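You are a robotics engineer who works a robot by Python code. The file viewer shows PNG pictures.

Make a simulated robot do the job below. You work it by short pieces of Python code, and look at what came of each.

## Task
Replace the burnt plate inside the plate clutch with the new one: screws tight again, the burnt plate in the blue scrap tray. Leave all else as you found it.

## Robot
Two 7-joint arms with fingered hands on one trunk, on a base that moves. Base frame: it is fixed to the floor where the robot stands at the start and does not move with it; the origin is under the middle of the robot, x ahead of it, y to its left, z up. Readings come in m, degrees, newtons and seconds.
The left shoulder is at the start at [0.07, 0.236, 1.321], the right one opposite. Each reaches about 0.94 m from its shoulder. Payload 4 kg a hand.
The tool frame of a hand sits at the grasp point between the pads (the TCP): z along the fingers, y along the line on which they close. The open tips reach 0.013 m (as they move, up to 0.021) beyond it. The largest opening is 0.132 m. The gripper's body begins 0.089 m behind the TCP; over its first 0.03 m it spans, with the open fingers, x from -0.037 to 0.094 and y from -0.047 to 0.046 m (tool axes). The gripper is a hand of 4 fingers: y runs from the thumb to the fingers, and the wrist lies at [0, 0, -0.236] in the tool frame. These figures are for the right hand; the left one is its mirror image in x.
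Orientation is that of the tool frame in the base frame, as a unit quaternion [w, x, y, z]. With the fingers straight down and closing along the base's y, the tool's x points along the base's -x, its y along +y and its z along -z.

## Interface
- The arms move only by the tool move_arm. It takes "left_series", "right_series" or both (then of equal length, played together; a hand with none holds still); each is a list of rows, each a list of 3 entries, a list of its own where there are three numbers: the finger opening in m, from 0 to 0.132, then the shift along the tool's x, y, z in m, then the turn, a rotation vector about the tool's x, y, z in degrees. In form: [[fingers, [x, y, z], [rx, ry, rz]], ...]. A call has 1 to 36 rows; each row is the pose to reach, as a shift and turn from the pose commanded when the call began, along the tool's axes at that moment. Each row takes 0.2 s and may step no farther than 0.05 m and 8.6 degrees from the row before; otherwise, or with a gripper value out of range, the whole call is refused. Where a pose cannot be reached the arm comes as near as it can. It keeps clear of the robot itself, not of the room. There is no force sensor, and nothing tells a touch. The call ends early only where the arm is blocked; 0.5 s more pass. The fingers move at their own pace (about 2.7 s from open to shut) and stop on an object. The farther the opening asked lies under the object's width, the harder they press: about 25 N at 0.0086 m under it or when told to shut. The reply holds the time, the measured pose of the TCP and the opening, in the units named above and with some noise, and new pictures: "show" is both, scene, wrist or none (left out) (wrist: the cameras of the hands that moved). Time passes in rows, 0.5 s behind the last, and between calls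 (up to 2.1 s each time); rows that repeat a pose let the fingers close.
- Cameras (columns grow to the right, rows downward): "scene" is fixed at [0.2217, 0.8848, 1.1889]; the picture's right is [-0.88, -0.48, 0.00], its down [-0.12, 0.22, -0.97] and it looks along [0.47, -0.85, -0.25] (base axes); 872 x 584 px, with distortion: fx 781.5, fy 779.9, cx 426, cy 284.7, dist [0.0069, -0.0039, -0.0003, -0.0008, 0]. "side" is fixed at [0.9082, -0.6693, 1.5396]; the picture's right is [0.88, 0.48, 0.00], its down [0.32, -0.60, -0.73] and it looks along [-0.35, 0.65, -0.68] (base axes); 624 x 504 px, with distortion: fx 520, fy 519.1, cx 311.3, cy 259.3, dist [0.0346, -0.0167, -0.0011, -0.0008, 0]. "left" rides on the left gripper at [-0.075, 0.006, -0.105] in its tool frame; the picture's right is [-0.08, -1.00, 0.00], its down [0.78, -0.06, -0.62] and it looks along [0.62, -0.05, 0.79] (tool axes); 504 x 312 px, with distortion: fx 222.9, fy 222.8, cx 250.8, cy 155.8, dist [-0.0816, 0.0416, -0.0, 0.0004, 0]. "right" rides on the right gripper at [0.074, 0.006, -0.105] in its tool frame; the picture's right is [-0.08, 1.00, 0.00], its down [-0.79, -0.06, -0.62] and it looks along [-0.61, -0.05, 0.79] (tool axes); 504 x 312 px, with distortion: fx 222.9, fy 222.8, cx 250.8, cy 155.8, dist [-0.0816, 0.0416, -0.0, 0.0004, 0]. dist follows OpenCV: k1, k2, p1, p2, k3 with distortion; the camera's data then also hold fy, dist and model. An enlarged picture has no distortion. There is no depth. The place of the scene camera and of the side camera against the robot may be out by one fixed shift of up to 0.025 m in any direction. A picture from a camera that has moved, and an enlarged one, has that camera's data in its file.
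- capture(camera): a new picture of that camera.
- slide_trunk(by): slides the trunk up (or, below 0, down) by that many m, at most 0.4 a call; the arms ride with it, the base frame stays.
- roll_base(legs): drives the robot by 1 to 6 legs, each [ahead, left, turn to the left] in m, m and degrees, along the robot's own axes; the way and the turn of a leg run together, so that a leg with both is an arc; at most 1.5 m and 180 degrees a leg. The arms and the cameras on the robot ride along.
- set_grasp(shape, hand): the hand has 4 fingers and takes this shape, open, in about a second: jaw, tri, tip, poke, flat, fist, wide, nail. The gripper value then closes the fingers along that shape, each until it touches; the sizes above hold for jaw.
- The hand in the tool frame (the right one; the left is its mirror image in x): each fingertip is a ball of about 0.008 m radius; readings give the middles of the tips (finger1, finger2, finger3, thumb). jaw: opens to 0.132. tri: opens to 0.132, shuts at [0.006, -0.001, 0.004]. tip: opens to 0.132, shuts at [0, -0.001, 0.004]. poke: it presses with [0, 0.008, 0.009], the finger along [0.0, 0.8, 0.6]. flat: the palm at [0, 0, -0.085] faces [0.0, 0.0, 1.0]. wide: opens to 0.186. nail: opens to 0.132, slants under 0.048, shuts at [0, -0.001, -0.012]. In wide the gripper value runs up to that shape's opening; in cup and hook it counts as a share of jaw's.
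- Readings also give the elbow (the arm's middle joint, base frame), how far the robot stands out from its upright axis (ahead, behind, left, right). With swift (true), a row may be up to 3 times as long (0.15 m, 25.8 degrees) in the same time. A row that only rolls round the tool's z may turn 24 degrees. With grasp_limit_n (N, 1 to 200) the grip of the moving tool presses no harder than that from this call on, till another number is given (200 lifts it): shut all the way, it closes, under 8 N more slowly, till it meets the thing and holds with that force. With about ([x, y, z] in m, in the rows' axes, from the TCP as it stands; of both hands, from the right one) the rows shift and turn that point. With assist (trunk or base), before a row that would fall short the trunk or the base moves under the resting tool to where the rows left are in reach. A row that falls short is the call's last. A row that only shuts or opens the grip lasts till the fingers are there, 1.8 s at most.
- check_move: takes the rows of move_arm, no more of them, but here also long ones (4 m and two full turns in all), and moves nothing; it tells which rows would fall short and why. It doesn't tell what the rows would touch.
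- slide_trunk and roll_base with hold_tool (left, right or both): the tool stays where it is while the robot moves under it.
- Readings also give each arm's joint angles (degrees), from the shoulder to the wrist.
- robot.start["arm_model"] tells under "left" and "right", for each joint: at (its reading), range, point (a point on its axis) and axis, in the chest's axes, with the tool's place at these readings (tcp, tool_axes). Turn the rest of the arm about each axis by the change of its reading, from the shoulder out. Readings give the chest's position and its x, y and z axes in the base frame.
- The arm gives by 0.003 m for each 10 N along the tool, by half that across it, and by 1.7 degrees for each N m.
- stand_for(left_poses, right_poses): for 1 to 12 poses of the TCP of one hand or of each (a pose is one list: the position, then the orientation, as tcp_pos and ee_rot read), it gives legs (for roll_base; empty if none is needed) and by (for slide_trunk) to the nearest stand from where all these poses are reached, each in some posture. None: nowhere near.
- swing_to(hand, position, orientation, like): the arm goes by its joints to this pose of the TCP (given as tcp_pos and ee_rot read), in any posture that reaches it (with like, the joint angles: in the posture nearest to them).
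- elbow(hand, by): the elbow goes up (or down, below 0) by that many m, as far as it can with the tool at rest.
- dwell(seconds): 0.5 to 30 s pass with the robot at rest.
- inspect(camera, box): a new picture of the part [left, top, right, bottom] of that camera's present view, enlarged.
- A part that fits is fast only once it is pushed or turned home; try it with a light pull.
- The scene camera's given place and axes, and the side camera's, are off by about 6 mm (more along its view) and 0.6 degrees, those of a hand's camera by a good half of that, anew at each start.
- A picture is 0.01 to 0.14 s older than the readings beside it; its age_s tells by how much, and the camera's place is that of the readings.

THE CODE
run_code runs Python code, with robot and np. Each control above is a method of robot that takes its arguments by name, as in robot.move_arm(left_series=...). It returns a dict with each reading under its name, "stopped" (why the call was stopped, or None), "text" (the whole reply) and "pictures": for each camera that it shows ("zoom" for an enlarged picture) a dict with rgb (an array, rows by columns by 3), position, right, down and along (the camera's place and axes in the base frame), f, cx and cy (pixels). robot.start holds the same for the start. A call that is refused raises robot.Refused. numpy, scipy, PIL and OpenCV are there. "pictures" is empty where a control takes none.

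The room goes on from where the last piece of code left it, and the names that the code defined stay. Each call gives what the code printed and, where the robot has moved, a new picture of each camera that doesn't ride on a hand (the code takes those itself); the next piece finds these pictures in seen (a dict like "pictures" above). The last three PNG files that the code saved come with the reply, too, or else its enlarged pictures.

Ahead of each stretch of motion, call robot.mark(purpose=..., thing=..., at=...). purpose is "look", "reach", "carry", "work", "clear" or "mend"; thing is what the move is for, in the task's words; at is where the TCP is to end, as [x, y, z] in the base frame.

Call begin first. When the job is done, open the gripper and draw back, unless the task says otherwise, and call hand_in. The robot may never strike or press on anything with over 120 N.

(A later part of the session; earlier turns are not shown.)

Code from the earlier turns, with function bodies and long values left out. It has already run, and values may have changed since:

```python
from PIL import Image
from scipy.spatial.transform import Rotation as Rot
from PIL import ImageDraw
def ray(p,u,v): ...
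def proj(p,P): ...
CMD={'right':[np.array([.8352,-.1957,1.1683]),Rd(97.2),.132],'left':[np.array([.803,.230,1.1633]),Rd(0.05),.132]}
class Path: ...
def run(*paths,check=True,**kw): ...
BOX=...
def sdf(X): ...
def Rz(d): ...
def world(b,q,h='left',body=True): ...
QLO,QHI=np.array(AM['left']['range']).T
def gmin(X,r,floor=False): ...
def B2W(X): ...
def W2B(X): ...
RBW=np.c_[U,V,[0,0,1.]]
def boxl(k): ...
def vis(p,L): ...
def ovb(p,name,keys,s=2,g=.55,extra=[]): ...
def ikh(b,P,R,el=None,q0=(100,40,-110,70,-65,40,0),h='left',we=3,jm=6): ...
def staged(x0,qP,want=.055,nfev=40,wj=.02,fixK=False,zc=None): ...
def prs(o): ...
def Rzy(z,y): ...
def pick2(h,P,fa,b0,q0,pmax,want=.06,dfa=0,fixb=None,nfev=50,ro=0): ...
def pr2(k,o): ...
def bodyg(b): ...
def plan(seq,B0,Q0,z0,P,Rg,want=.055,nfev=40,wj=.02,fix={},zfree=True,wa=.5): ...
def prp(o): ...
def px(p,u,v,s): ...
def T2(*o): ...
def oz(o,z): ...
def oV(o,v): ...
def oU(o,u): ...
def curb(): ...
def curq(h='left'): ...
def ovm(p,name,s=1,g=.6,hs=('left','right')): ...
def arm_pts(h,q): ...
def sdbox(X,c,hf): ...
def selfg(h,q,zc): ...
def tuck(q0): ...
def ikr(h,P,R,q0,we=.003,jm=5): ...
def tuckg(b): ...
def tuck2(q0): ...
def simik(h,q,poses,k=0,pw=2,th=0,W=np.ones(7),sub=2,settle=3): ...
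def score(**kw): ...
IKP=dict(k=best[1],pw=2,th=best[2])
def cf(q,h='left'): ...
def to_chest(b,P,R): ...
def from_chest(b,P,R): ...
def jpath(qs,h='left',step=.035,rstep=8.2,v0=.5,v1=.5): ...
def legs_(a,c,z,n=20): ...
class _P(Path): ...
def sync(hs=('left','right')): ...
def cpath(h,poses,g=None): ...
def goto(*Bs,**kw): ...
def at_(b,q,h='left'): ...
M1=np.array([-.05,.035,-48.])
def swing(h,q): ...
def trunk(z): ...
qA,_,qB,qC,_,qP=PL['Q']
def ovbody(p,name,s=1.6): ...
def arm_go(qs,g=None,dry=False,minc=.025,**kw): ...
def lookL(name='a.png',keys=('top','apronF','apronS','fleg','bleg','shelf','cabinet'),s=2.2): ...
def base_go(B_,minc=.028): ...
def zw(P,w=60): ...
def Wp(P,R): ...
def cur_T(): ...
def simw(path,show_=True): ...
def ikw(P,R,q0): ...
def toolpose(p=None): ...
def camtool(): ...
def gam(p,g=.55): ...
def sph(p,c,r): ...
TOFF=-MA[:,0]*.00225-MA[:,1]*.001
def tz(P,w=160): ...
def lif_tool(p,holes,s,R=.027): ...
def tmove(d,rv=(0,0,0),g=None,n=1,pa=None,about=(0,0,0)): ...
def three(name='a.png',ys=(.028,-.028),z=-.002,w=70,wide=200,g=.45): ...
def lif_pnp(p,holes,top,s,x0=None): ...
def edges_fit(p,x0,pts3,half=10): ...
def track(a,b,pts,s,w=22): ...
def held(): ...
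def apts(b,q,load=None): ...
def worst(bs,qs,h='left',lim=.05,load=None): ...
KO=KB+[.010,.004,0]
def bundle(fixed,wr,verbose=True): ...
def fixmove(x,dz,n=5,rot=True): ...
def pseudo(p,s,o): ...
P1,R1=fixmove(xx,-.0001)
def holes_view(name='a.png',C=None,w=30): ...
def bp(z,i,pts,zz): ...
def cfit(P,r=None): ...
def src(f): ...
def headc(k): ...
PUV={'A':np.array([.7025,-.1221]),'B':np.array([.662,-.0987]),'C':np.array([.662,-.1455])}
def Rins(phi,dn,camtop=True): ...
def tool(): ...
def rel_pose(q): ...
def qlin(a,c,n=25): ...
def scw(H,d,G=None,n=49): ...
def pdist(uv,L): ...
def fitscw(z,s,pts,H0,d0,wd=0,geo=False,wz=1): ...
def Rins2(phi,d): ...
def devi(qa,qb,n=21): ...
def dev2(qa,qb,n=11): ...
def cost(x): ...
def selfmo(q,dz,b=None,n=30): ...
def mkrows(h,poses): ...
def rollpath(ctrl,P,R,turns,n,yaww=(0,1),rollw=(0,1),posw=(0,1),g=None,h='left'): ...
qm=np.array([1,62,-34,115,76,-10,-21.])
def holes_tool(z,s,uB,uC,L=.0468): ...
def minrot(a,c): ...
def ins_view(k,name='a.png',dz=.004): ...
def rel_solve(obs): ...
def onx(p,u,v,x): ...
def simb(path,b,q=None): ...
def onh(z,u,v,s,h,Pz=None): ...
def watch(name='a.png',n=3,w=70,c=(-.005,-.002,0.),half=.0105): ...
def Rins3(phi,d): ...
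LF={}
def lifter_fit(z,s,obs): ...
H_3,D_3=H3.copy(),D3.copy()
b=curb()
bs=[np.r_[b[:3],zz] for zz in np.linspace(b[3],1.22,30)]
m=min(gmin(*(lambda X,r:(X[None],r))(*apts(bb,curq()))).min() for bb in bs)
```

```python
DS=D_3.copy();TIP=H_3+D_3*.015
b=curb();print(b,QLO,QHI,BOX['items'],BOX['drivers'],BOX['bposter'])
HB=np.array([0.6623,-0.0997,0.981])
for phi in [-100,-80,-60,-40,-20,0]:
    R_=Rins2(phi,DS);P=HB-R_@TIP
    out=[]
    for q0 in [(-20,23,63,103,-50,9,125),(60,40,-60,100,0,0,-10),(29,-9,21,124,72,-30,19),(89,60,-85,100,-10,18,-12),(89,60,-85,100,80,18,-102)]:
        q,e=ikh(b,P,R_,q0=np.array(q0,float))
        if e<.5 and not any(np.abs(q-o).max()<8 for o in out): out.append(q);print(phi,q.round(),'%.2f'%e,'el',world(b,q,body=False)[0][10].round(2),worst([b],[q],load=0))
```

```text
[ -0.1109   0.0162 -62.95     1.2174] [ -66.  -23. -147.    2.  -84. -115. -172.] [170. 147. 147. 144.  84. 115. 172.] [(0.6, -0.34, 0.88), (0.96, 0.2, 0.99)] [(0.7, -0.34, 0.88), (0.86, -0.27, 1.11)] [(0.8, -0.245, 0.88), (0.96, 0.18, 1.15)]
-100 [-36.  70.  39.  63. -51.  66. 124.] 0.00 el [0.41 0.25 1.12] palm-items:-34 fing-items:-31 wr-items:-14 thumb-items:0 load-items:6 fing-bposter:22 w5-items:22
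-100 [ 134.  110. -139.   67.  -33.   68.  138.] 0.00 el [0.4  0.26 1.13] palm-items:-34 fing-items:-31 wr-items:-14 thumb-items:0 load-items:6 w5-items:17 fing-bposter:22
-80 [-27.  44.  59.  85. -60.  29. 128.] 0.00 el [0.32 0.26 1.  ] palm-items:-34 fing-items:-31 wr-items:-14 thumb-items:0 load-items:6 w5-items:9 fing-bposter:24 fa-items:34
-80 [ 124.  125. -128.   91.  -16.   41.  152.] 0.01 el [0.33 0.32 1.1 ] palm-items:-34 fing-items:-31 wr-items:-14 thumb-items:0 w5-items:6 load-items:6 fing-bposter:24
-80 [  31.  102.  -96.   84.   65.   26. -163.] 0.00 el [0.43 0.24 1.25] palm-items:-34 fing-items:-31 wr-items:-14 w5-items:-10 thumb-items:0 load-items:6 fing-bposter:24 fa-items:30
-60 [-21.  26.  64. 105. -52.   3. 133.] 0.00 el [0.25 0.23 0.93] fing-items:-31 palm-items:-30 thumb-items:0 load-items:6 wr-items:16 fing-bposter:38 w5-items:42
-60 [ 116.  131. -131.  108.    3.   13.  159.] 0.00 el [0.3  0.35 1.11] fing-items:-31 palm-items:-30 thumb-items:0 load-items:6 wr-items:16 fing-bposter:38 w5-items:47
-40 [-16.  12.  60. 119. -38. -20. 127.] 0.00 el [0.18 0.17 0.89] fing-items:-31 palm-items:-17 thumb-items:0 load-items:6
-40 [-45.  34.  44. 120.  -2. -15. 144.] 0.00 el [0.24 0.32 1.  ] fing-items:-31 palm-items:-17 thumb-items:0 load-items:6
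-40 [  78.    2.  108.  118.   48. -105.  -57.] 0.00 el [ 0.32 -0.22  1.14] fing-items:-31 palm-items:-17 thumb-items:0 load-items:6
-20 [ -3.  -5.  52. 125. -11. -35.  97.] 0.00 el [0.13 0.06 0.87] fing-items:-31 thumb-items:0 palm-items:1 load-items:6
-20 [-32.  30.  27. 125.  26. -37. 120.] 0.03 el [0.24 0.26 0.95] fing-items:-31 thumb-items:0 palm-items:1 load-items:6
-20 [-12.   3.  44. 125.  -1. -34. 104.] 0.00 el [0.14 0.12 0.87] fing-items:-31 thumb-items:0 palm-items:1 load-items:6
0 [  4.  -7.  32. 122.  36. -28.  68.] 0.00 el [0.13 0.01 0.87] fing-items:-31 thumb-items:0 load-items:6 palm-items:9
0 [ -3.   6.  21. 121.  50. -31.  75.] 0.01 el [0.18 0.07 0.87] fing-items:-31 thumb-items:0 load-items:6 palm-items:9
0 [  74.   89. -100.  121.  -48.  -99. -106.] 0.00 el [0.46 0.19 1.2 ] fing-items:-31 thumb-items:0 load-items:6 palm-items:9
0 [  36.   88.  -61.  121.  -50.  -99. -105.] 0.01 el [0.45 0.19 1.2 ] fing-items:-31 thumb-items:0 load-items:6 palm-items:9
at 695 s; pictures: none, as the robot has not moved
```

```python
items_save=BOX['items']
def bedclear(b,Q):
    # clearance with the coarse 'items' box replaced by the clutch only
    BOX['items']=[(0.59,-0.21,0.88),(0.76,-0.035,0.992)]
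    try: return worst([b]*999,Q,lim=.06)
    finally: BOX['items']=items_save
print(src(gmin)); 
cands={}
for phi in [-30,-20,-10,0]:
    R_=Rins2(phi,DS);hd=np.array([np.cos(np.radians(phi)),np.sin(np.radians(phi)),0])
    hover=HB+[0,0,.07]-hd*.025
    for q0 in [(29,-9,21,124,72,-30,19),(0,0,30,124,40,-30,60),(-10,10,30,124,20,-30,90)]:
        qe,e=ikh(b,hover-R_@TIP,R_,q0=np.array(q0,float))
        ps=jpath([curq(),qm,qe],step=.04,rstep=11,v0=.4,v1=.3)
        Q=simik('left',curq(),ps,**IKP)
        err=max(np.linalg.norm(cf(q)[0]-p[0]) for q,p in zip(Q,ps))
        print(phi,qe.round(),'e%.1f'%e,len(ps),'->',Q[-1].round(),'err %.1f'%(err*1000),'margin',np.minimum(Q-QLO,QHI-Q).min(0).round(),'maxstep',np.abs(np.diff(Q,axis=0)).max().round(),worst([b]*99,Q))
        cands[(phi,q0)]=(qe,ps,Q)
```

```text
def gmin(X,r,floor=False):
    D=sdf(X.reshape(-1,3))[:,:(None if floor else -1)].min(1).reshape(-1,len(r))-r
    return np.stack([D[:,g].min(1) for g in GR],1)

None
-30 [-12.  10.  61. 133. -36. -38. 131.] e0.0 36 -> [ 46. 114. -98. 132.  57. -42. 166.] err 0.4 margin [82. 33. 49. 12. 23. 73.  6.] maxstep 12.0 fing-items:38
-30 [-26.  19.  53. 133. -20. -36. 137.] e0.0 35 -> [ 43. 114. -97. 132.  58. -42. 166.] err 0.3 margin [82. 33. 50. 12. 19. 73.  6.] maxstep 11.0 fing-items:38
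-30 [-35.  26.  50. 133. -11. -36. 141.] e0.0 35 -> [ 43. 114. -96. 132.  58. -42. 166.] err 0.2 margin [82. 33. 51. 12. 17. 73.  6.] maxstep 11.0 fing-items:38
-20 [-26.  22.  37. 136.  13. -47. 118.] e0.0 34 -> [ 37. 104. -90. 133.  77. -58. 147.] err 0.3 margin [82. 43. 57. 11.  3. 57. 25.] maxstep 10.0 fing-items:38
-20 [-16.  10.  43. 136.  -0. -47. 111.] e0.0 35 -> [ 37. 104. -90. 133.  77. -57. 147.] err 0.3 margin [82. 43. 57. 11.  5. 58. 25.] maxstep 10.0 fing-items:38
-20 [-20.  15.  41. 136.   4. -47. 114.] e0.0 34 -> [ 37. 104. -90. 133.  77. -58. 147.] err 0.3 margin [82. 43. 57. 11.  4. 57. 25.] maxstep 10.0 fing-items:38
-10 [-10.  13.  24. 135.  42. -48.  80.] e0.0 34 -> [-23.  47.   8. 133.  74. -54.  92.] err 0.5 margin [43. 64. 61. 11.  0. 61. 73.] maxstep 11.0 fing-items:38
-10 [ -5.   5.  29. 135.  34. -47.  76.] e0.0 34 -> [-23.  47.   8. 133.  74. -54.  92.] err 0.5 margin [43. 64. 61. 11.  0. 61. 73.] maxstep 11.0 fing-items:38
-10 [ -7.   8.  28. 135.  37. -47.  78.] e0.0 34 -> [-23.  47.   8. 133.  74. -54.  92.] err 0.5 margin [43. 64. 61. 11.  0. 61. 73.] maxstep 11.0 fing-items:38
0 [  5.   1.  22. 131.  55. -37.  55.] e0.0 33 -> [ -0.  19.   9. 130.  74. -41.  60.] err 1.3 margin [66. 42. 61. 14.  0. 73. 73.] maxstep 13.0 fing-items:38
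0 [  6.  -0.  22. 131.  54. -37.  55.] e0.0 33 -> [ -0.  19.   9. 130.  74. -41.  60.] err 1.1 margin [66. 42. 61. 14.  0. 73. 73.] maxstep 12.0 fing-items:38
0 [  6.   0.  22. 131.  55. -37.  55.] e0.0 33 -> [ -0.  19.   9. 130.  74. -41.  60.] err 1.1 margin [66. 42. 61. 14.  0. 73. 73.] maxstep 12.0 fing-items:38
at 695 s; pictures: none, as the robot has not moved
```

```python
def chestpose(b,P,R):
    Rb=Rz(b[2]);return Rb.T@(P-np.array([b[0],b[1],0]))-np.array([.003,0,b[3]]),Rb.T@R
def lin_poses(A,B_,n,ctrl=None):
    rv=Rot.from_matrix(A[1].T@B_[1]).as_rotvec();out=[]
    for t in np.arange(1,n+1)/n:
        P=A[0]+(B_[0]-A[0])*t if ctrl is None else (1-t)**2*A[0]+2*t*(1-t)*ctrl+t*t*B_[0]
        out.append((P,A[1]@Rot.from_rotvec(rv*t).as_matrix()))
    return out,np.degrees(np.linalg.norm(rv))
A0=cf(curq())
print(world(b,curq(),body=False)[2])
for phi in [-90,-75,-60,-45,-30,-15,0]:
    R_=Rins2(phi,DS);hd=np.array([np.cos(np.radians(phi)),np.sin(np.radians(phi)),0])
    E=chestpose(b,HB+[0,0,.06]-hd*.02-R_@TIP,R_);F=chestpose(b,HB-R_@TIP,R_)
    ps,ang=lin_poses(A0,E,18,ctrl=E[0]+[0,0,.16]);ps+=lin_poses(E,F,4)[0]
    for kw in [IKP,dict(k=0)]:
        Q=simik('left',curq(),ps,**kw);err=max(np.linalg.norm(cf(q)[0]-p[0]) for q,p in zip(Q,ps))
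        print(phi,'ang %.0f'%ang,Q[-1].round(),'err %.1f'%(err*1000),'margin',np.minimum(Q-QLO,QHI-Q).min(0).round(),'maxstep',np.abs(np.diff(Q,axis=0)).max().round(),'|',bedclear(b,Q))
```

```text
[ 0.382  -0.4217  1.2065]
-90 ang 76 [  70.   99. -124.   73.   61.   45. -159.] err 0.6 margin [80. 32. 23. 29. 23. 57.  3.] maxstep 8.0 | palm-items:-34 fing-items:-31 w5-items:-24 wr-items:-14 load-items:-8 thumb-items:0 fa-items:5 fing-bposter:21 cam-items:51
-90 ang 76 [  90.  104. -133.   77.   43.   51. -171.] err 0.6 margin [80. 32. 14. 29. 41. 57.  0.] maxstep 10.0 | palm-items:-34 fing-items:-31 w5-items:-15 wr-items:-14 load-items:-8 thumb-items:0 fa-items:14 fing-bposter:21 cam-items:51
-75 ang 80 [  47.  105. -106.   91.   57.   23. -169.] err 1.3 margin [80. 25. 38. 29. 27. 73.  0.] maxstep 14.0 | palm-items:-34 fing-items:-31 wr-items:-14 load-items:-8 w5-items:-2 thumb-items:0 fing-bposter:26 fa-items:47 cam-items:51
-75 ang 80 [  57.  106. -113.   92.   52.   25. -172.] err 1.3 margin [80. 25. 34. 29. 32. 73.  0.] maxstep 14.0 | palm-items:-34 fing-items:-31 wr-items:-14 load-items:-8 w5-items:-1 thumb-items:0 fing-bposter:26 fa-items:49 cam-items:51
-60 ang 85 [   5.  108.  -79.  103.   69.   -4. -171.] err 4.3 margin [71. 19. 47. 28. 15. 84.  0.] maxstep 28.0 | fing-items:-31 palm-items:-30 load-items:-8 thumb-items:0 wr-items:16 w5-items:38 fing-bposter:38 cam-items:51
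-60 ang 85 [   8.  107.  -82.  103.   68.   -4. -172.] err 4.5 margin [74. 19. 47. 28. 16. 84.  0.] maxstep 28.0 | fing-items:-31 palm-items:-30 load-items:-8 thumb-items:0 wr-items:16 w5-items:38 fing-bposter:38 cam-items:51
-45 ang 93 [ -35.  115.  -54.  110.   83.  -32. -172.] err 21.4 margin [31. 16. 48. 20.  1. 83.  0.] maxstep 37.0 | fing-items:-28 palm-items:-26 load-items:-5 thumb-items:2 fing-bposter:39 wr-items:52 cam-items:54
-45 ang 93 [ -33.  115.  -54.  110.   82.  -32. -172.] err 18.3 margin [33. 16. 47. 20.  2. 83.  0.] maxstep 36.0 | fing-items:-28 palm-items:-26 load-items:-5 thumb-items:2 fing-bposter:44 wr-items:51 cam-items:54
-30 ang 101 [ -24.  115.  -50.  115.   69.  -49. -172.] err 41.1 margin [42. 17. 47. 11. 15. 66.  0.] maxstep 72.0 | fing-items:-15 palm-items:-14 load-items:8 thumb-items:16 fing-bposter:42
-30 ang 101 [ -46.  124.  -42.  114.   84.  -57. -170.] err 49.8 margin [20. 15. 47. 12.  0. 58.  2.] maxstep 74.0 | fing-items:-22 palm-items:-19 load-items:0 thumb-items:8 fing-bposter:49
-15 ang 111 [ -53.  145.  -36.  124.   43.  -89. -118.] err 37.6 margin [13.  2. 50.  7.  4. 26.  7.] maxstep 49.0 | fing-items:-31 load-items:-8 thumb-items:0 palm-items:4
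-15 ang 111 [ -58.  139.  -36.  119.   82.  -86. -157.] err 37.8 margin [ 8.  8. 50.  7.  2. 29.  6.] maxstep 50.0 | fing-items:-26 palm-items:-8 load-items:-3 thumb-items:4
0 ang 121 [  69.   89.  -95.  121.  -48.  -99. -106.] err 74.8 margin [75. 31. 52.  6.  2. 16. 53.] maxstep 43.0 | fing-items:-31 load-items:-12 thumb-items:0 palm-items:9
0 ang 121 [  69.   89.  -95.  121.  -48.  -99. -106.] err 74.8 margin [75. 31. 52.  6.  2. 16. 53.] maxstep 44.0 | fing-items:-31 load-items:-15 thumb-items:0 palm-items:9
at 695 s; pictures: none, as the robot has not moved
```

```python
print(P1,M1 if 'M1' in globals() else None)
def tryB(bb,phi,kw=IKP,q=None,up=.12):
    q=curq() if q is None else q
    R_=Rins2(phi,DS);hd=np.array([np.cos(np.radians(phi)),np.sin(np.radians(phi)),0])
    E=chestpose(bb,HB+[0,0,.06]-hd*.02-R_@TIP,R_);F=chestpose(bb,HB-R_@TIP,R_)
    ps,ang=lin_poses(cf(q),E,14,ctrl=E[0]+[0,0,up]);ps+=lin_poses(E,F,4)[0]
    Q=simik('left',q,ps,**kw);err=max(np.linalg.norm(cf(x)[0]-p[0]) for x,p in zip(Q,ps))
    return Q,ang,err
for bb in [(-0.05,0.035,-48),(0.02,0.04,-22),(-0.02,0.0,-35),(-.03,-.05,-22),(0.0,-0.1,-15)]:
  for zc in [1.22,1.32]:
    for rel in [-40,-30,-20,-10]:
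        phi=bb[2]+rel;B_=np.r_[bb,zc];Q,ang,err=tryB(B_,phi)
        print(bb,zc,phi,'ang %.0f'%ang,Q[-1].round(),'err %.1f'%(err*1000),'minmargin',np.minimum(Q-QLO,QHI-Q).min().round(),'maxstep',np.abs(np.diff(Q,axis=0)).max().round())
```

```text
[ 0.6773 -0.0291  0.9757] [ -0.05    0.035 -48.   ]
(-0.05, 0.035, -48) 1.22 -88 ang 75 [ -56.  107.   -3.   88.   59.   27. -168.] err 4.9 minmargin 0.0 maxstep 40.0
(-0.05, 0.035, -48) 1.22 -78 ang 76 [ -51.  114.  -17.   97.   67.    9. -169.] err 8.1 minmargin 0.0 maxstep 43.0
(-0.05, 0.035, -48) 1.22 -68 ang 78 [ -54.  123.  -23.  104.   75.   -9. -172.] err 16.4 minmargin 0.0 maxstep 52.0
(-0.05, 0.035, -48) 1.22 -58 ang 80 [ -58.  131.  -25.  109.   83.  -26. -172.] err 30.1 minmargin 0.0 maxstep 63.0
(-0.05, 0.035, -48) 1.32 -88 ang 75 [  -2.   87.  -48.   80.   48.   47. -172.] err 102.3 minmargin 0.0 maxstep 69.0
(-0.05, 0.035, -48) 1.32 -78 ang 76 [ -66.  110.   -5.   93.   67.   11. -172.] err 51.3 minmargin 0.0 maxstep 87.0
(-0.05, 0.035, -48) 1.32 -68 ang 78 [ -66.  116.  -10.   97.   72.   -4. -172.] err 54.1 minmargin 0.0 maxstep 73.0
(-0.05, 0.035, -48) 1.32 -58 ang 80 [ -56.  116.  -16.  103.   68.  -14. -172.] err 80.7 minmargin 0.0 maxstep 67.0
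(0.02, 0.04, -22) 1.22 -62 ang 75 [ 103.   41. -147.  101.   43.  -15. -172.] err 54.2 minmargin 0.0 maxstep 47.0
(0.02, 0.04, -22) 1.22 -52 ang 76 [ 101.   43. -134.  106.   30.  -29. -172.] err 84.7 minmargin 0.0 maxstep 31.0
(0.02, 0.04, -22) 1.22 -42 ang 78 [ 102.   39. -135.  110.   31.  -47. -172.] err 80.3 minmargin 0.0 maxstep 33.0
(0.02, 0.04, -22) 1.22 -32 ang 80 [ 106.   26. -147.  112.   42.  -67. -169.] err 52.8 minmargin 0.0 maxstep 49.0
(0.02, 0.04, -22) 1.32 -62 ang 75 [  83.   34. -146.   81.   54.  -10. -172.] err 84.7 minmargin 0.0 maxstep 36.0
(0.02, 0.04, -22) 1.32 -52 ang 76 [  85.   30. -147.   85.   54.  -27. -172.] err 82.7 minmargin 0.0 maxstep 27.0
(0.02, 0.04, -22) 1.32 -42 ang 78 [  84.   27. -142.   87.   48.  -40. -172.] err 114.0 minmargin 0.0 maxstep 30.0
(0.02, 0.04, -22) 1.32 -32 ang 80 [  86.   22. -143.   91.   47.  -58. -172.] err 104.6 minmargin 0.0 maxstep 32.0
(-0.02, 0.0, -35) 1.22 -75 ang 75 [  73.   75.  -99.   86.   20.   31. -172.] err 113.4 minmargin 0.0 maxstep 19.0
(-0.02, 0.0, -35) 1.22 -65 ang 76 [  82.   88.  -90.  118.   -1.   -1. -172.] err 138.7 minmargin 0.0 maxstep 7.0
(-0.02, 0.0, -35) 1.22 -55 ang 78 [  83.   87.  -90.  126.   -3.  -19. -172.] err 142.1 minmargin 0.0 maxstep 8.0
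(-0.02, 0.0, -35) 1.22 -45 ang 80 [  84.   84.  -92.  130.   -3.  -36. -172.] err 139.1 minmargin 0.0 maxstep 9.0
(-0.02, 0.0, -35) 1.32 -75 ang 75 [  80.   58. -147.   79.   61.   14. -172.] err 78.0 minmargin 0.0 maxstep 42.0
(-0.02, 0.0, -35) 1.32 -65 ang 76 [  79.   56. -147.   80.   61.    2. -172.] err 124.6 minmargin 0.0 maxstep 40.0
(-0.02, 0.0, -35) 1.32 -55 ang 78 [  79.   53. -147.   81.   61.  -12. -172.] err 146.3 minmargin 0.0 maxstep 41.0
(-0.02, 0.0, -35) 1.32 -45 ang 80 [  63.   59. -109.   77.   38.   -7. -172.] err 166.3 minmargin 0.0 maxstep 30.0
(-0.03, -0.05, -22) 1.22 -62 ang 75 [  94.   55. -136.   90.   37.    6. -172.] err 69.5 minmargin 0.0 maxstep 34.0
(-0.03, -0.05, -22) 1.22 -52 ang 76 [ 101.   51. -146.   98.   40.  -13. -172.] err 66.5 minmargin 0.0 maxstep 45.0
(-0.03, -0.05, -22) 1.22 -42 ang 78 [ 104.   48. -147.  104.   40.  -31. -172.] err 66.7 minmargin 0.0 maxstep 52.0
(-0.03, -0.05, -22) 1.22 -32 ang 80 [  88.   64.  -99.  123.   -0.  -49. -172.] err 124.2 minmargin 0.0 maxstep 10.0
(-0.03, -0.05, -22) 1.32 -62 ang 75 [  81.   46. -144.   78.   55.    3. -172.] err 61.0 minmargin 0.0 maxstep 23.0
(-0.03, -0.05, -22) 1.32 -52 ang 76 [  83.   43. -147.   82.   56.  -12. -172.] err 72.4 minmargin 0.0 maxstep 47.0
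(-0.03, -0.05, -22) 1.32 -42 ang 78 [  82.   40. -146.   83.   54.  -26. -172.] err 101.9 minmargin 0.0 maxstep 36.0
(-0.03, -0.05, -22) 1.32 -32 ang 80 [  85.   35. -147.   88.   54.  -44. -172.] err 100.3 minmargin 0.0 maxstep 38.0
(0.0, -0.1, -15) 1.22 -55 ang 75 [  99.   51. -142.   96.   39.   -2. -172.] err 75.7 minmargin 0.0 maxstep 39.0
(0.0, -0.1, -15) 1.22 -45 ang 76 [ 104.   47. -147.  104.   41.  -21. -172.] err 74.0 minmargin 0.0 maxstep 49.0
(0.0, -0.1, -15) 1.22 -35 ang 78 [  88.   65.  -97.  126.   -2.  -42. -172.] err 133.5 minmargin 0.0 maxstep 9.0
(0.0, -0.1, -15) 1.22 -25 ang 80 [  95.   57. -109.  125.    5.  -57. -172.] err 119.9 minmargin 0.0 maxstep 11.0
(0.0, -0.1, -15) 1.32 -55 ang 75 [  82.   41. -147.   80.   57.   -3. -172.] err 74.3 minmargin 0.0 maxstep 43.0
(0.0, -0.1, -15) 1.32 -45 ang 76 [  81.   39. -145.   82.   55.  -16. -172.] err 109.8 minmargin 0.0 maxstep 34.0
(0.0, -0.1, -15) 1.32 -35 ang 78 [  84.   34. -147.   86.   54.  -34. -172.] err 106.8 minmargin 0.0 maxstep 43.0
(0.0, -0.1, -15) 1.32 -25 ang 80 [  86.   29. -147.   90.   53.  -51. -172.] err 99.6 minmargin 0.0 maxstep 46.0
at 695 s; pictures: none, as the robot has not moved
```

```python
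b=curb();q0_=curq();rng=np.random.default_rng(0);res=[]
def evalp(qm_,phi,kws=(IKP,)):
    R_=Rins2(phi,DS);hd=np.array([np.cos(np.radians(phi)),np.sin(np.radians(phi)),0])
    hover=HB+[0,0,.07]-hd*.025
    if phi not in QE: QE[phi]=ikh(b,hover-R_@TIP,R_,q0=np.array((10,0,22,128,55,-35,50.)))[0]
    qe=QE[phi];ps=jpath([q0_,qm_,qe],step=.04,rstep=11,v0=.4,v1=.3);o=[]
    for kw in kws:
        Q=simik('left',q0_,ps,**kw);err=max(np.linalg.norm(cf(q)[0]-p[0]) for q,p in zip(Q,ps))
        o.append((np.minimum(Q-QLO,QHI-Q).min(),np.abs(np.diff(Q,axis=0)).max(),err,Q))
    return ps,o
QE={}
import time;t0=time.time()
best={}
for phi in [-20,-10,0]:
    x=qm.copy();ps,o=evalp(x,phi);sc=lambda ps,o:min(o[0][0],14)-max(0,o[0][1]-13)-o[0][2]*1000-max(0,len(ps)-32)*.7
    s=sc(ps,o);t1=time.time()
    while time.time()-t1<15:
        y=x+rng.normal(size=7)*10;ps2,o2=evalp(y,phi);s2=sc(ps2,o2)
        if s2>s: x,s,ps,o=y,s2,ps2,o2
    best[phi]=x;Q=o[0][3]
    print(phi,x.round(),len(ps),'margin',np.minimum(Q-QLO,QHI-Q).min(0).round(),'maxstep %.0f'%o[0][1],Q[-1].round(),worst([b]*99,Q))
```

```text
-20 [-17.  99. -20.  94.  66.  20. -23.] 34 margin [82. 43. 43. 10. 11. 58. 26.] maxstep 9 [  54.  104. -104.  134.   73.  -57.  146.] fing-items:38
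-10 [ 21.  53. -14. 103.  77. -19. -27.] 33 margin [43. 64. 63. 11.  0. 61. 72.] maxstep 11 [-23.  47.   8. 133.  74. -54.  92.] fing-items:38
0 [ 37.  40. -68.  28.  54.  87. -51.] 32 margin [67. 36. 61. 13. 15. 73. 73.] maxstep 7 [  1.  13.  13. 131.  69. -40.  59.] fing-items:38
at 695 s; pictures: none, as the robot has not moved
```

```python
for nm,x in [('tuned',best[0]),('old',qm)]:
    ps,o=evalp(x,0,kws=(IKP,dict(k=0),dict(k=3,pw=2,th=0)))
    print(nm,len(ps),[(round(a),round(c),round(e*1000,1),Q[-1].round().tolist()) for a,c,e,Q in o])
    Q=o[0][3]
    for q in Q[::3]: X,r,T,R=world(b,q,body=False);print('  ',q.round(),T.round(2),'el',X[10].round(2))
    pa=cpath('left',ps)
    print(robot.check_move(left_series=mkrows('left',pa.p))['text'][:600])
```

```text
tuned 32 [(13, 7, np.float64(0.9), [1.0, 13.0, 13.0, 131.0, 69.0, -40.0, 59.0]), (13, 7, np.float64(0.9), [1.0, 13.0, 13.0, 131.0, 69.0, -40.0, 59.0]), (13, 7, np.float64(1.0), [6.0, -1.0, 23.0, 131.0, 53.0, -36.0, 54.0])]
   [ 88.  81. -85. 111.  -7.  21. -99.] [ 0.39 -0.43  1.21] el [0.47 0.14 1.22]
   [ 80.  72. -85.  95.   8.  33. -86.] [ 0.42 -0.47  1.2 ] el [0.48 0.09 1.2 ]
   [ 65.  60. -77.  80.  27.  41. -65.] [ 0.44 -0.51  1.18] el [0.47 0.03 1.14]
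   [ 51.  48. -64.  74.  40.  40. -44.] [ 0.43 -0.52  1.18] el [ 0.44 -0.01  1.07]
   [ 40.  38. -50.  76.  48.  33. -24.] [ 0.45 -0.51  1.19] el [ 0.4  -0.03  1.01]
   [ 31.  31. -37.  82.  54.  22.  -6.] [ 0.51 -0.47  1.19] el [ 0.36 -0.02  0.97]
   [ 24.  25. -25.  91.  58.   9.  11.] [ 0.57 -0.4   1.18] el [ 0.32 -0.01  0.94]
   [ 17.  21. -14. 101.  62.  -5.  26.] [ 0.62 -0.32  1.14] el [0.29 0.   0.92]
   [ 11.  18.  -3. 112.  65. -19.  39.] [ 0.65 -0.23  1.11] el [0.27 0.03 0.9 ]
   [  6.  15.   6. 122.  67. -30.  50.] [ 0.65 -0.16  1.08] el [0.24 0.05 0.89]
   [  2.  13.  12. 129.  68. -38.  57.] [ 0.64 -0.11  1.07] el [0.23 0.06 0.88]
every row is in reach
left fingertips at the last pose, as now bent (base frame): [[0.636, 0.074, 1.085], [0.635, -0.008, 1.067], [0.63, 0.074, 1.039], [0.636, -0.03, 1.068]]
old 33 [(0, 13, np.float64(1.3), [-0.0, 18.0, 9.0, 130.0, 74.0, -41.0, 60.0]), (0, 13, np.float64(1.3), [-2.0, 28.0, 3.0, 130.0, 84.0, -44.0, 62.0]), (0, 9, np.float64(0.9), [-1.0, 24.0, 6.0, 130.0, 80.0, -43.0, 61.0])]
   [ 88.  83. -85. 115.  -7.  18. -99.] [ 0.38 -0.43  1.21] el [0.47 0.15 1.22]
   [ 83.  79. -86. 115.   7.  13. -86.] [ 0.37 -0.45  1.23] el [0.47 0.13 1.21]
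   [ 76.  75. -86. 115.  24.   8. -70.] [ 0.36 -0.46  1.25] el [0.47 0.11 1.19]
   [ 69.  71. -84. 115.  41.   0. -52.] [ 0.37 -0.45  1.28] el [0.47 0.09 1.17]
   [ 62.  67. -81. 116.  57.  -8. -34.] [ 0.41 -0.43  1.29] el [0.47 0.07 1.15]
   [ 56.  64. -78. 117.  73. -18. -15.] [ 0.47 -0.39  1.29] el [0.47 0.06 1.12]
   [ 40.  61. -60. 118.  83. -25.   3.] [ 0.54 -0.33  1.26] el [0.45 0.07 1.08]
   [ 20.  53. -34. 121.  84. -30.  19.] [ 0.59 -0.26  1.22] el [0.41 0.09 1.02]
   [  9.  44. -17. 124.  84. -35.  34.] [ 0.63 -0.2   1.17] el [0.37 0.11 0.97]
   [  3.  34.  -4. 127.  82. -39.  47.] [ 0.64 -0.14  1.12] el [0.32 0.11 0.93]
   [ -0.  25.   4. 129.  79. -41.  57.] [ 0.64 -0.11  1.08] el [0.28 0.1  0.9 ]
every row is in reach
left fingertips at the last pose, as now bent (base frame): [[0.636, 0.074, 1.085], [0.635, -0.008, 1.067], [0.63, 0.074, 1.039], [0.636, -0.03, 1.068]]
at 695 s; pictures: scene, side
```

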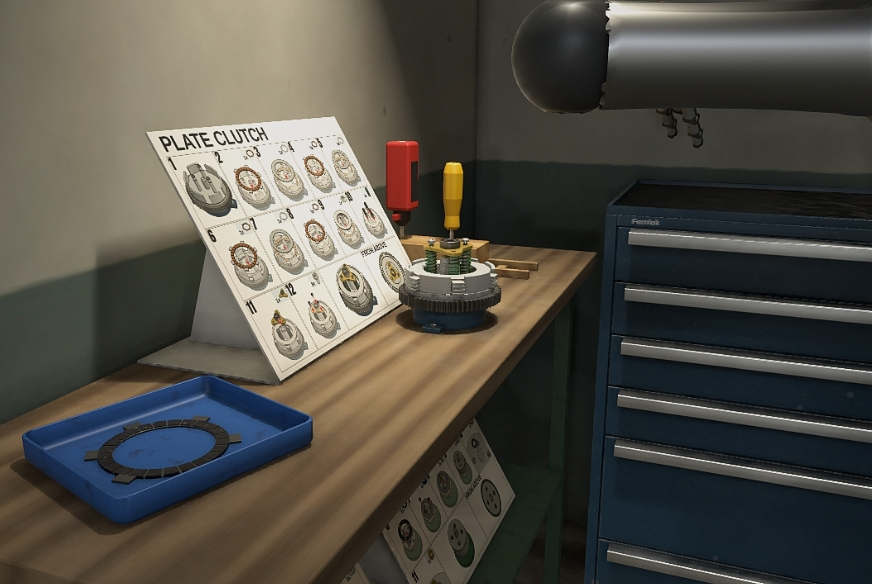

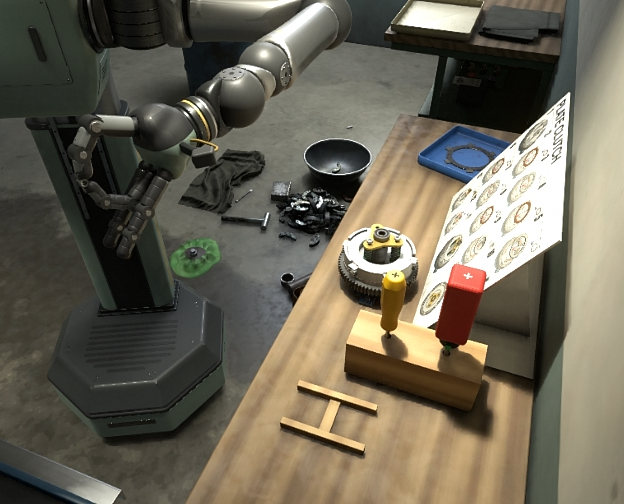

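```python
ps,o=evalp(best[0],0)
robot.mark(purpose='carry',thing='third clutch screw',at=[float(x) for x in B2W(HB+[0,0,.012])[0]])
run(cpath('left',ps),swift=True)
print(curb(),W2B(tool()[0]))
z=watch(c=(.004,-.0025,-.002))
print('screw axis in bench',(RBW.T@tool()[1]@DS).round(3))
```

```text
t 702.3 stopped None
left [ 0.6487 -0.0155  1.065 ] yaw 7.7 z [ 0.9875  0.1288 -0.0906] gap 0.0038 [2, 10, 16, 130, 64, -38, 58]
 rows 32 reading-cmd mm [ 1.6  0.2 -0.5]
[ -0.1109   0.0162 -62.95     1.218 ] [ 0.6417 -0.0961  1.065 ]
gap 0.0038 gravity in tool [0.99 0.04 0.09]
screw axis in bench [ 0.004  0.007 -1.   ]
at 702 s; pictures: scene, side, a.png
```

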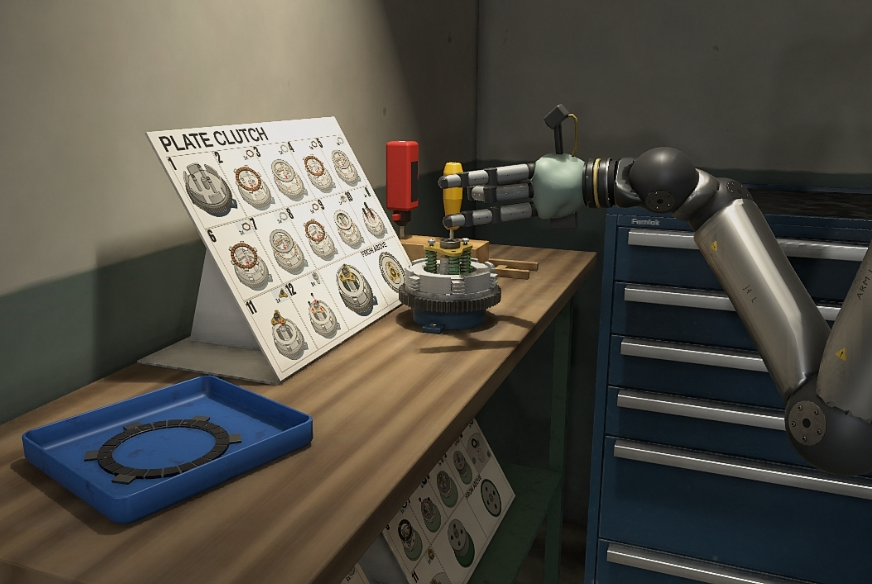

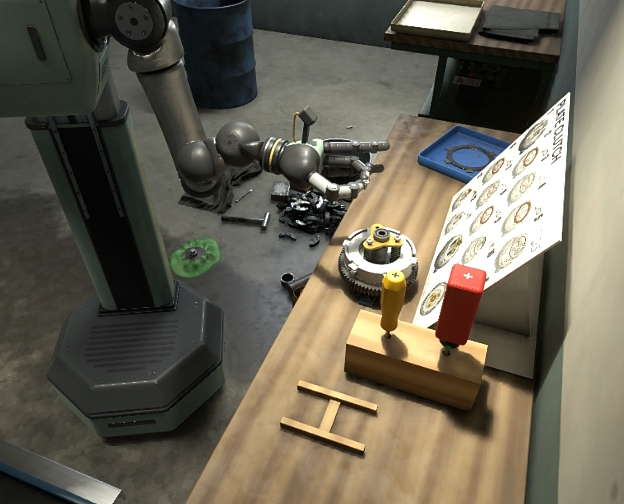

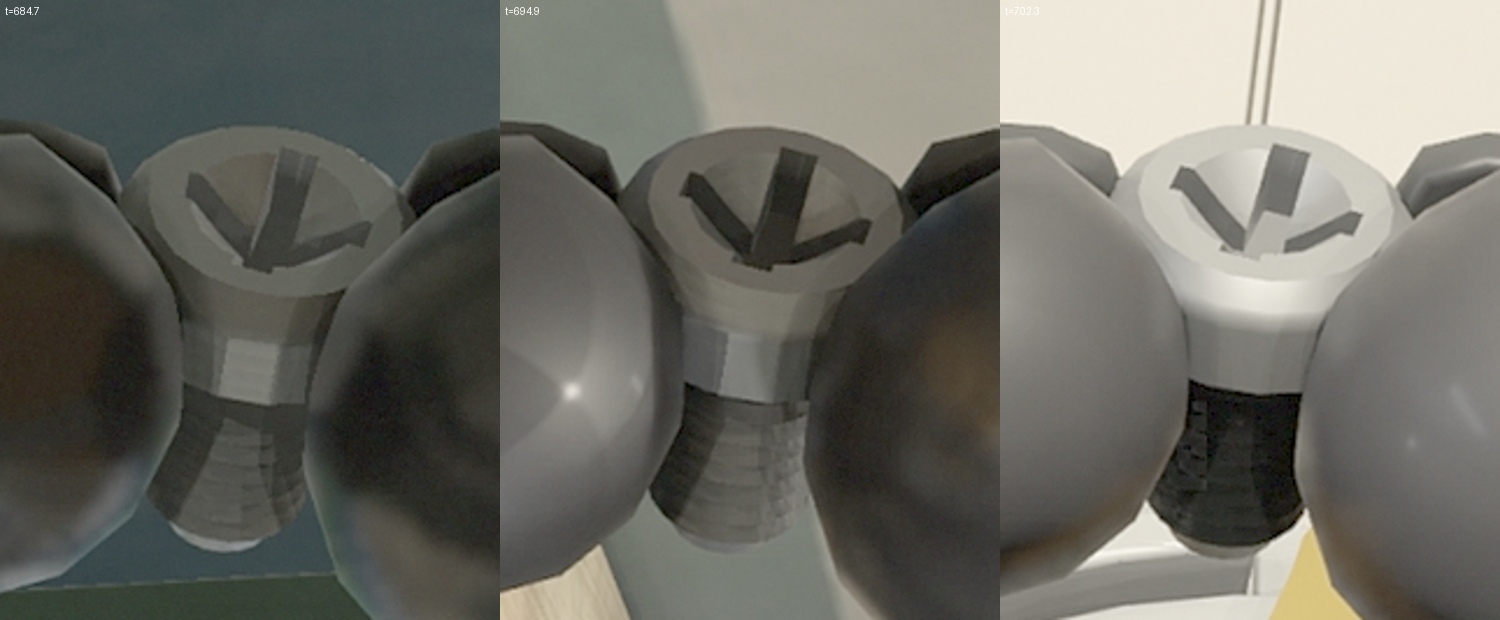

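```python
zs=tz(np.array([0.005,-.002,-0.003]),70)
Image.fromarray(gam(zs,.9)['rgb']).resize((1260,783),Image.BICUBIC).save('a.png')
Pt,Rt=tool();Pl=Rt.T@((LF['A']+LF['B']+LF['C'])/3-Pt)
zl=tz(Pl-TOFF,130);print(zl['rgb'].shape)
im=Image.fromarray(gam(zl,.9)['rgb']).resize((1260,int(zl['rgb'].shape[0]*2.5)),Image.BICUBIC);dr=ImageDraw.Draw(im)
for k in LF:
    u=(proj(zl,Rt.T@(LF[k]-Pt))[0]+.5)*2.5-.5;dr.ellipse([u[0]-3,u[1]-3,u[0]+3,u[1]+3],outline=(255,0,0));print(k,u.round())
im.save('b.png')
```

```text
(313, 504, 3)
A [619. 192.]
B [393. 478.]
C [867. 517.]
O [646. 325.]
at 702 s; pictures: a.png, b.png
```

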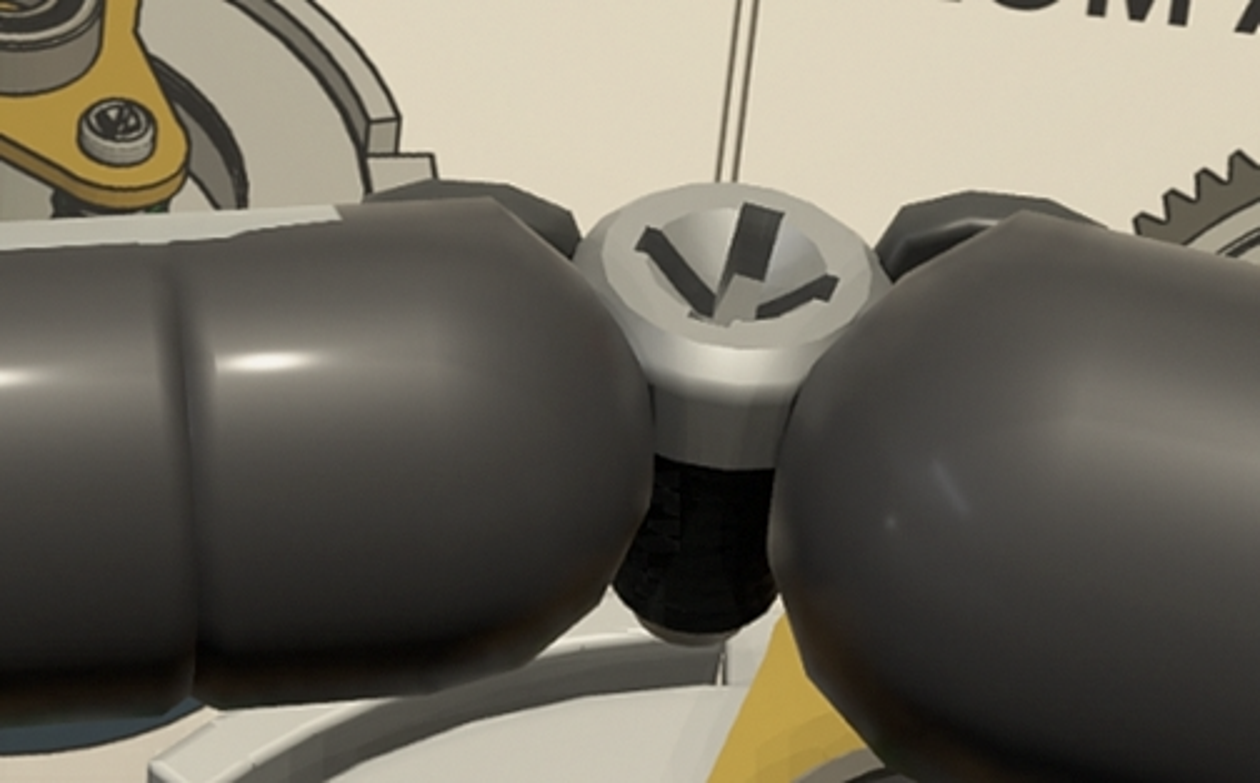

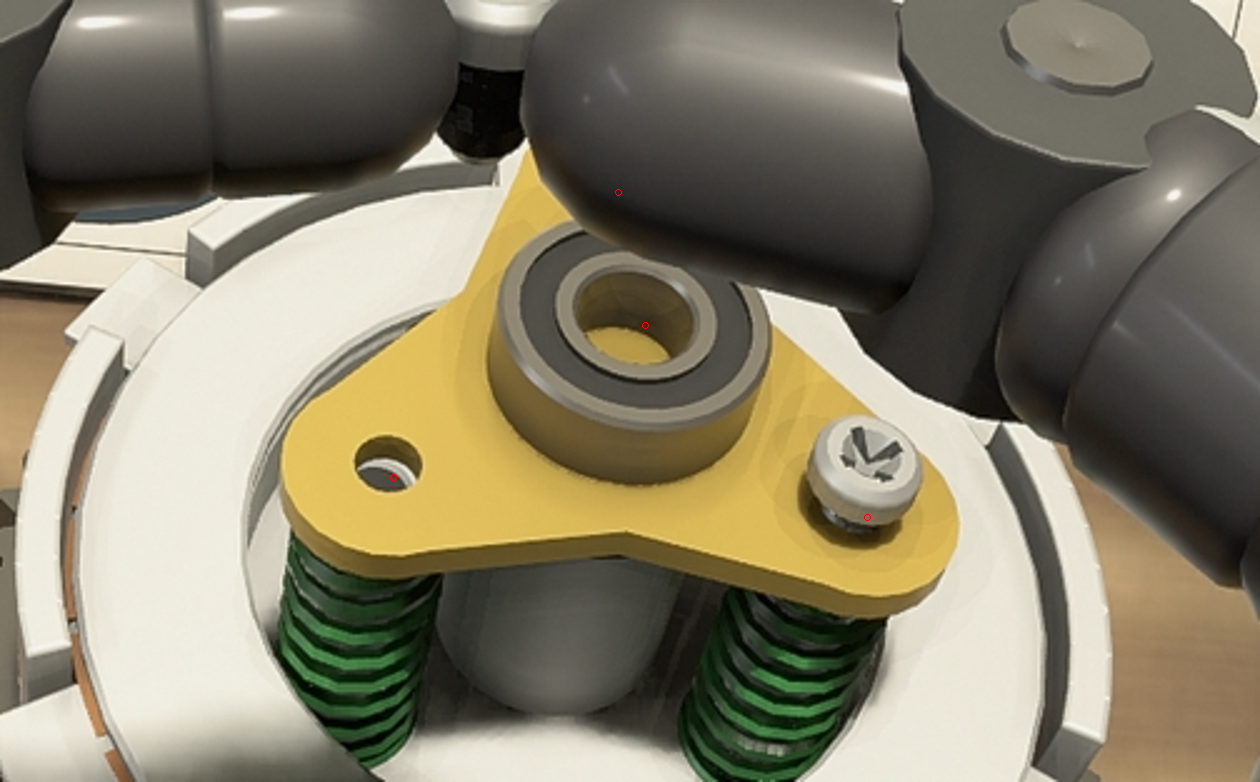

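```python
pts={0:[(603,258),(615,222),(660,194),(720,184),(790,195),(850,232),(868,275),(855,315),(815,340),(750,349),(680,337),(625,303)],2:[(660,455),(700,464),(740,470),(772,469)],3:[(616,590),(637,617),(680,631),(725,631),(760,615)],4:[(662,638),(700,646),(728,641)]}
H4,D4,_=fitscw(zs,2.5,pts,H_3,D_3)
H5,D5,_=fitscw(zs,2.5,pts,H_3-[.0012,0,.0015],D_3,wz=3)
im=Image.fromarray(gam(zs,.7)['rgb']).resize((1260,783),Image.BICUBIC);dr=ImageDraw.Draw(im)
for L in scw(H4,D4):
    u=(proj(zs,L)+.5)*2.5-.5;dr.line([tuple(p) for p in u],fill=(255,0,0))
im.save('a.png')
X=lifter_fit(zl,2.5,[(LF['B'],(388,463.5)),(LF['O'],(636,314)),(np.r_[B2W(np.r_[PUV['C'],0.99])[0]],(866,453))])
print('hole B in tool',(X(LF['B'])*1000).round(1))
z1,z2=ins_view('B','b.png',dz=.0)
```

```text
H [-1.18 -2.46 -2.52] d [0.999 0.011 0.048] tip [13.81 -2.29 -1.79] rms 0.64
H [-1.13 -2.47 -2.46] d [0.999 0.011 0.048] tip [13.85 -2.3  -1.75] rms 0.61
hand true-reading mm (bench) [-3.99 -0.31  3.24] rot [ 0.02 -0.04 -0.04] res [ 0.2 -0.3 -0.5  0.3  0.4 -0.1]
hole B in tool [84.5  0.3 32.4]
at 702 s; pictures: a.png, b.png
```

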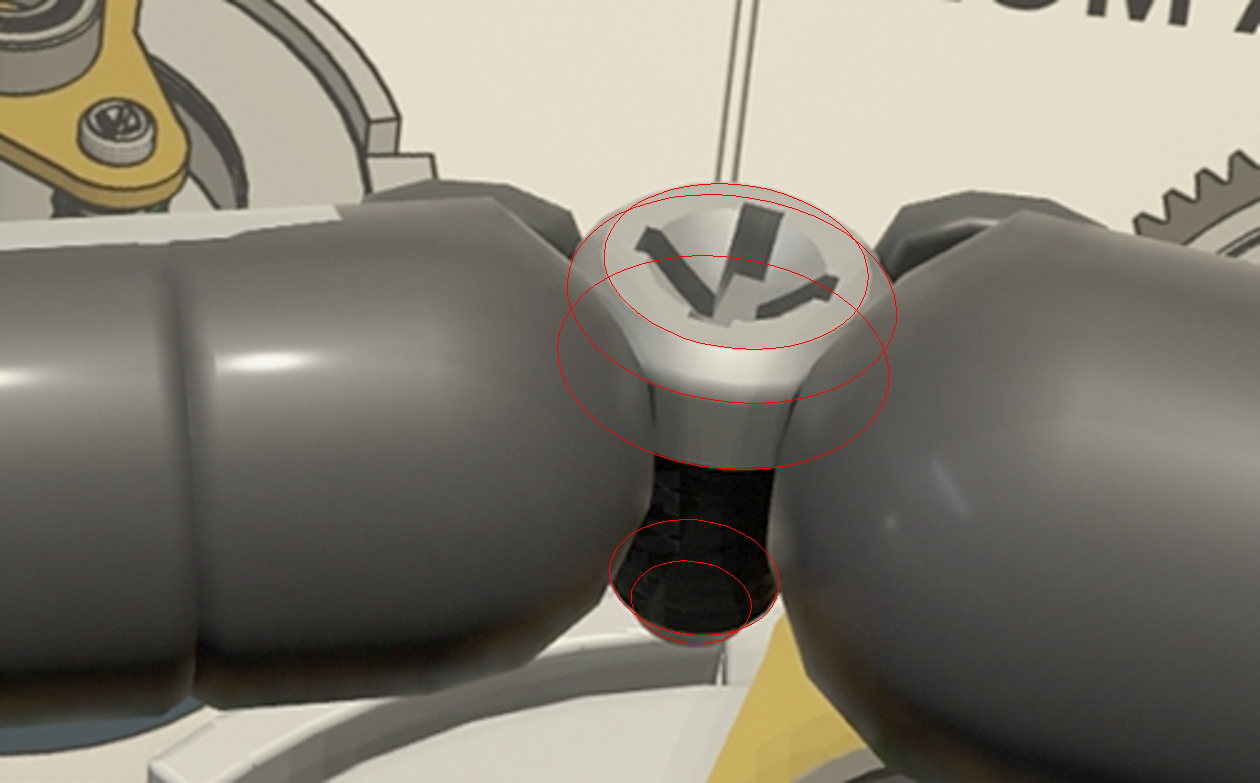

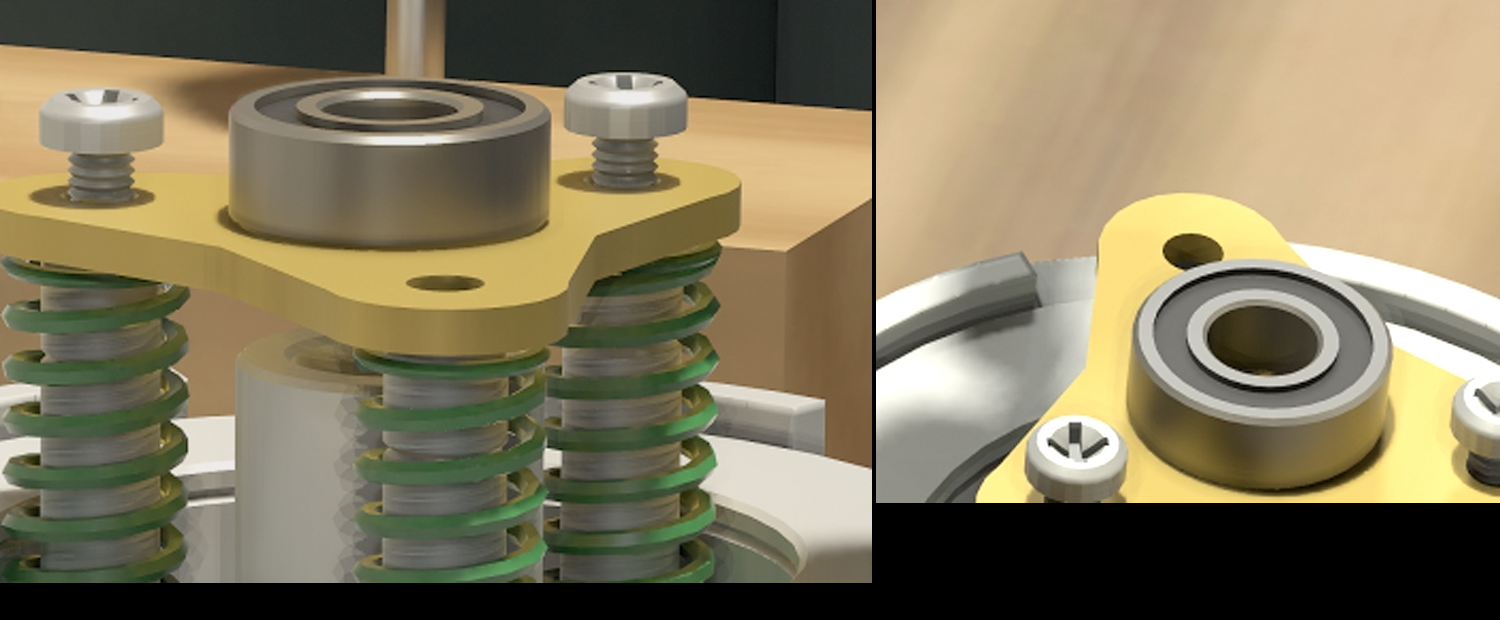

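```python
def onx(z,u,v,s,x):
    o,r=ray(*px(z,u,v,s));return o+r*(x-o[0])/r[0]
for u,v,x in [(1075,45,-.010),(905,20,-.009),(1050,160,-.009),(1150,150,-.009),(860,340,.009),(1000,415,.009),(1250,580,.009),(880,310,.006)]:
    print((u,v),(onx(zl,u,v,2.5,x)*1000).round(1))
print('C head in tool at insertion',((X(LF['C'])-X(LF['B'])+H4+D4*.011)*1000).round(1))
```

```text
(1075, 45) [-10.  -31.4 -19.1]
(905, 20) [ -9.  -23.  -16.5]
(1050, 160) [ -9.  -28.5 -27.5]
(1150, 150) [ -9.  -33.8 -26.2]
(860, 340) [  9.  -23.3 -22.7]
(1000, 415) [  9.  -30.2 -27.8]
(1250, 580) [  9.  -41.1 -38.3]
(880, 310) [  6.  -23.7 -23.3]
C head in tool at insertion [ 11.9 -48.8  -2.2]
at 702 s; pictures: none, as the robot has not moved
```

```python
TIP=H4+D4*.015;DS=np.array([.997,.03,.07]);DS/=np.linalg.norm(DS)
Pc,Rc,_=CMD['left'];Pt,Rt=tool()
Rn=RBW@Rins2(0,DS)
AIM=RBW@np.array([-.00015,.0003,0])
hole_c=Pc+Rt@X(LF['B'])+AIM     # in commanded coordinates
Pn=hole_c+[0,0,.008]-Rn@TIP
print(Pc,Pn,np.degrees(Rot.from_matrix(Rc.T@Rn).as_rotvec()))
pa=Path('left').curve([Pn+[0,0,.045]],Pn,Rn,step=.02,v0=.5,v1=.25)
simw(pa);run(pa)
def look_ins(k='B'):
    zs=tz(np.array([0.012,-.004,-0.002]),90)
    Image.fromarray(gam(zs,.8)['rgb']).resize((1260,783),Image.BICUBIC).save('a.png')
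    z1,z2=ins_view(k,'b.png',dz=.005);return zs,z1,z2
zs,z1,z2=look_ins()
```

```text
[ 0.6471 -0.0157  1.0655] [ 0.6741 -0.0126  1.    ] [ 0.1982 -1.4499  1.0638]
rows 5 pred [ -6.  12.  17. 120.  55. -31.  78.] fing-items:-26 thumb-items:0 palm-items:5 load-items:10
t 703.7 stopped None
left [ 0.6724 -0.0112  0.9998] yaw 7.4 z [ 0.9896  0.1257 -0.07  ] gap 0.0038 [-6, 12, 17, 120, 55, -32, 78]
 rows 5 reading-cmd mm [-1.7  1.4 -0.2]
at 704 s; pictures: scene, side, a.png, b.png
```

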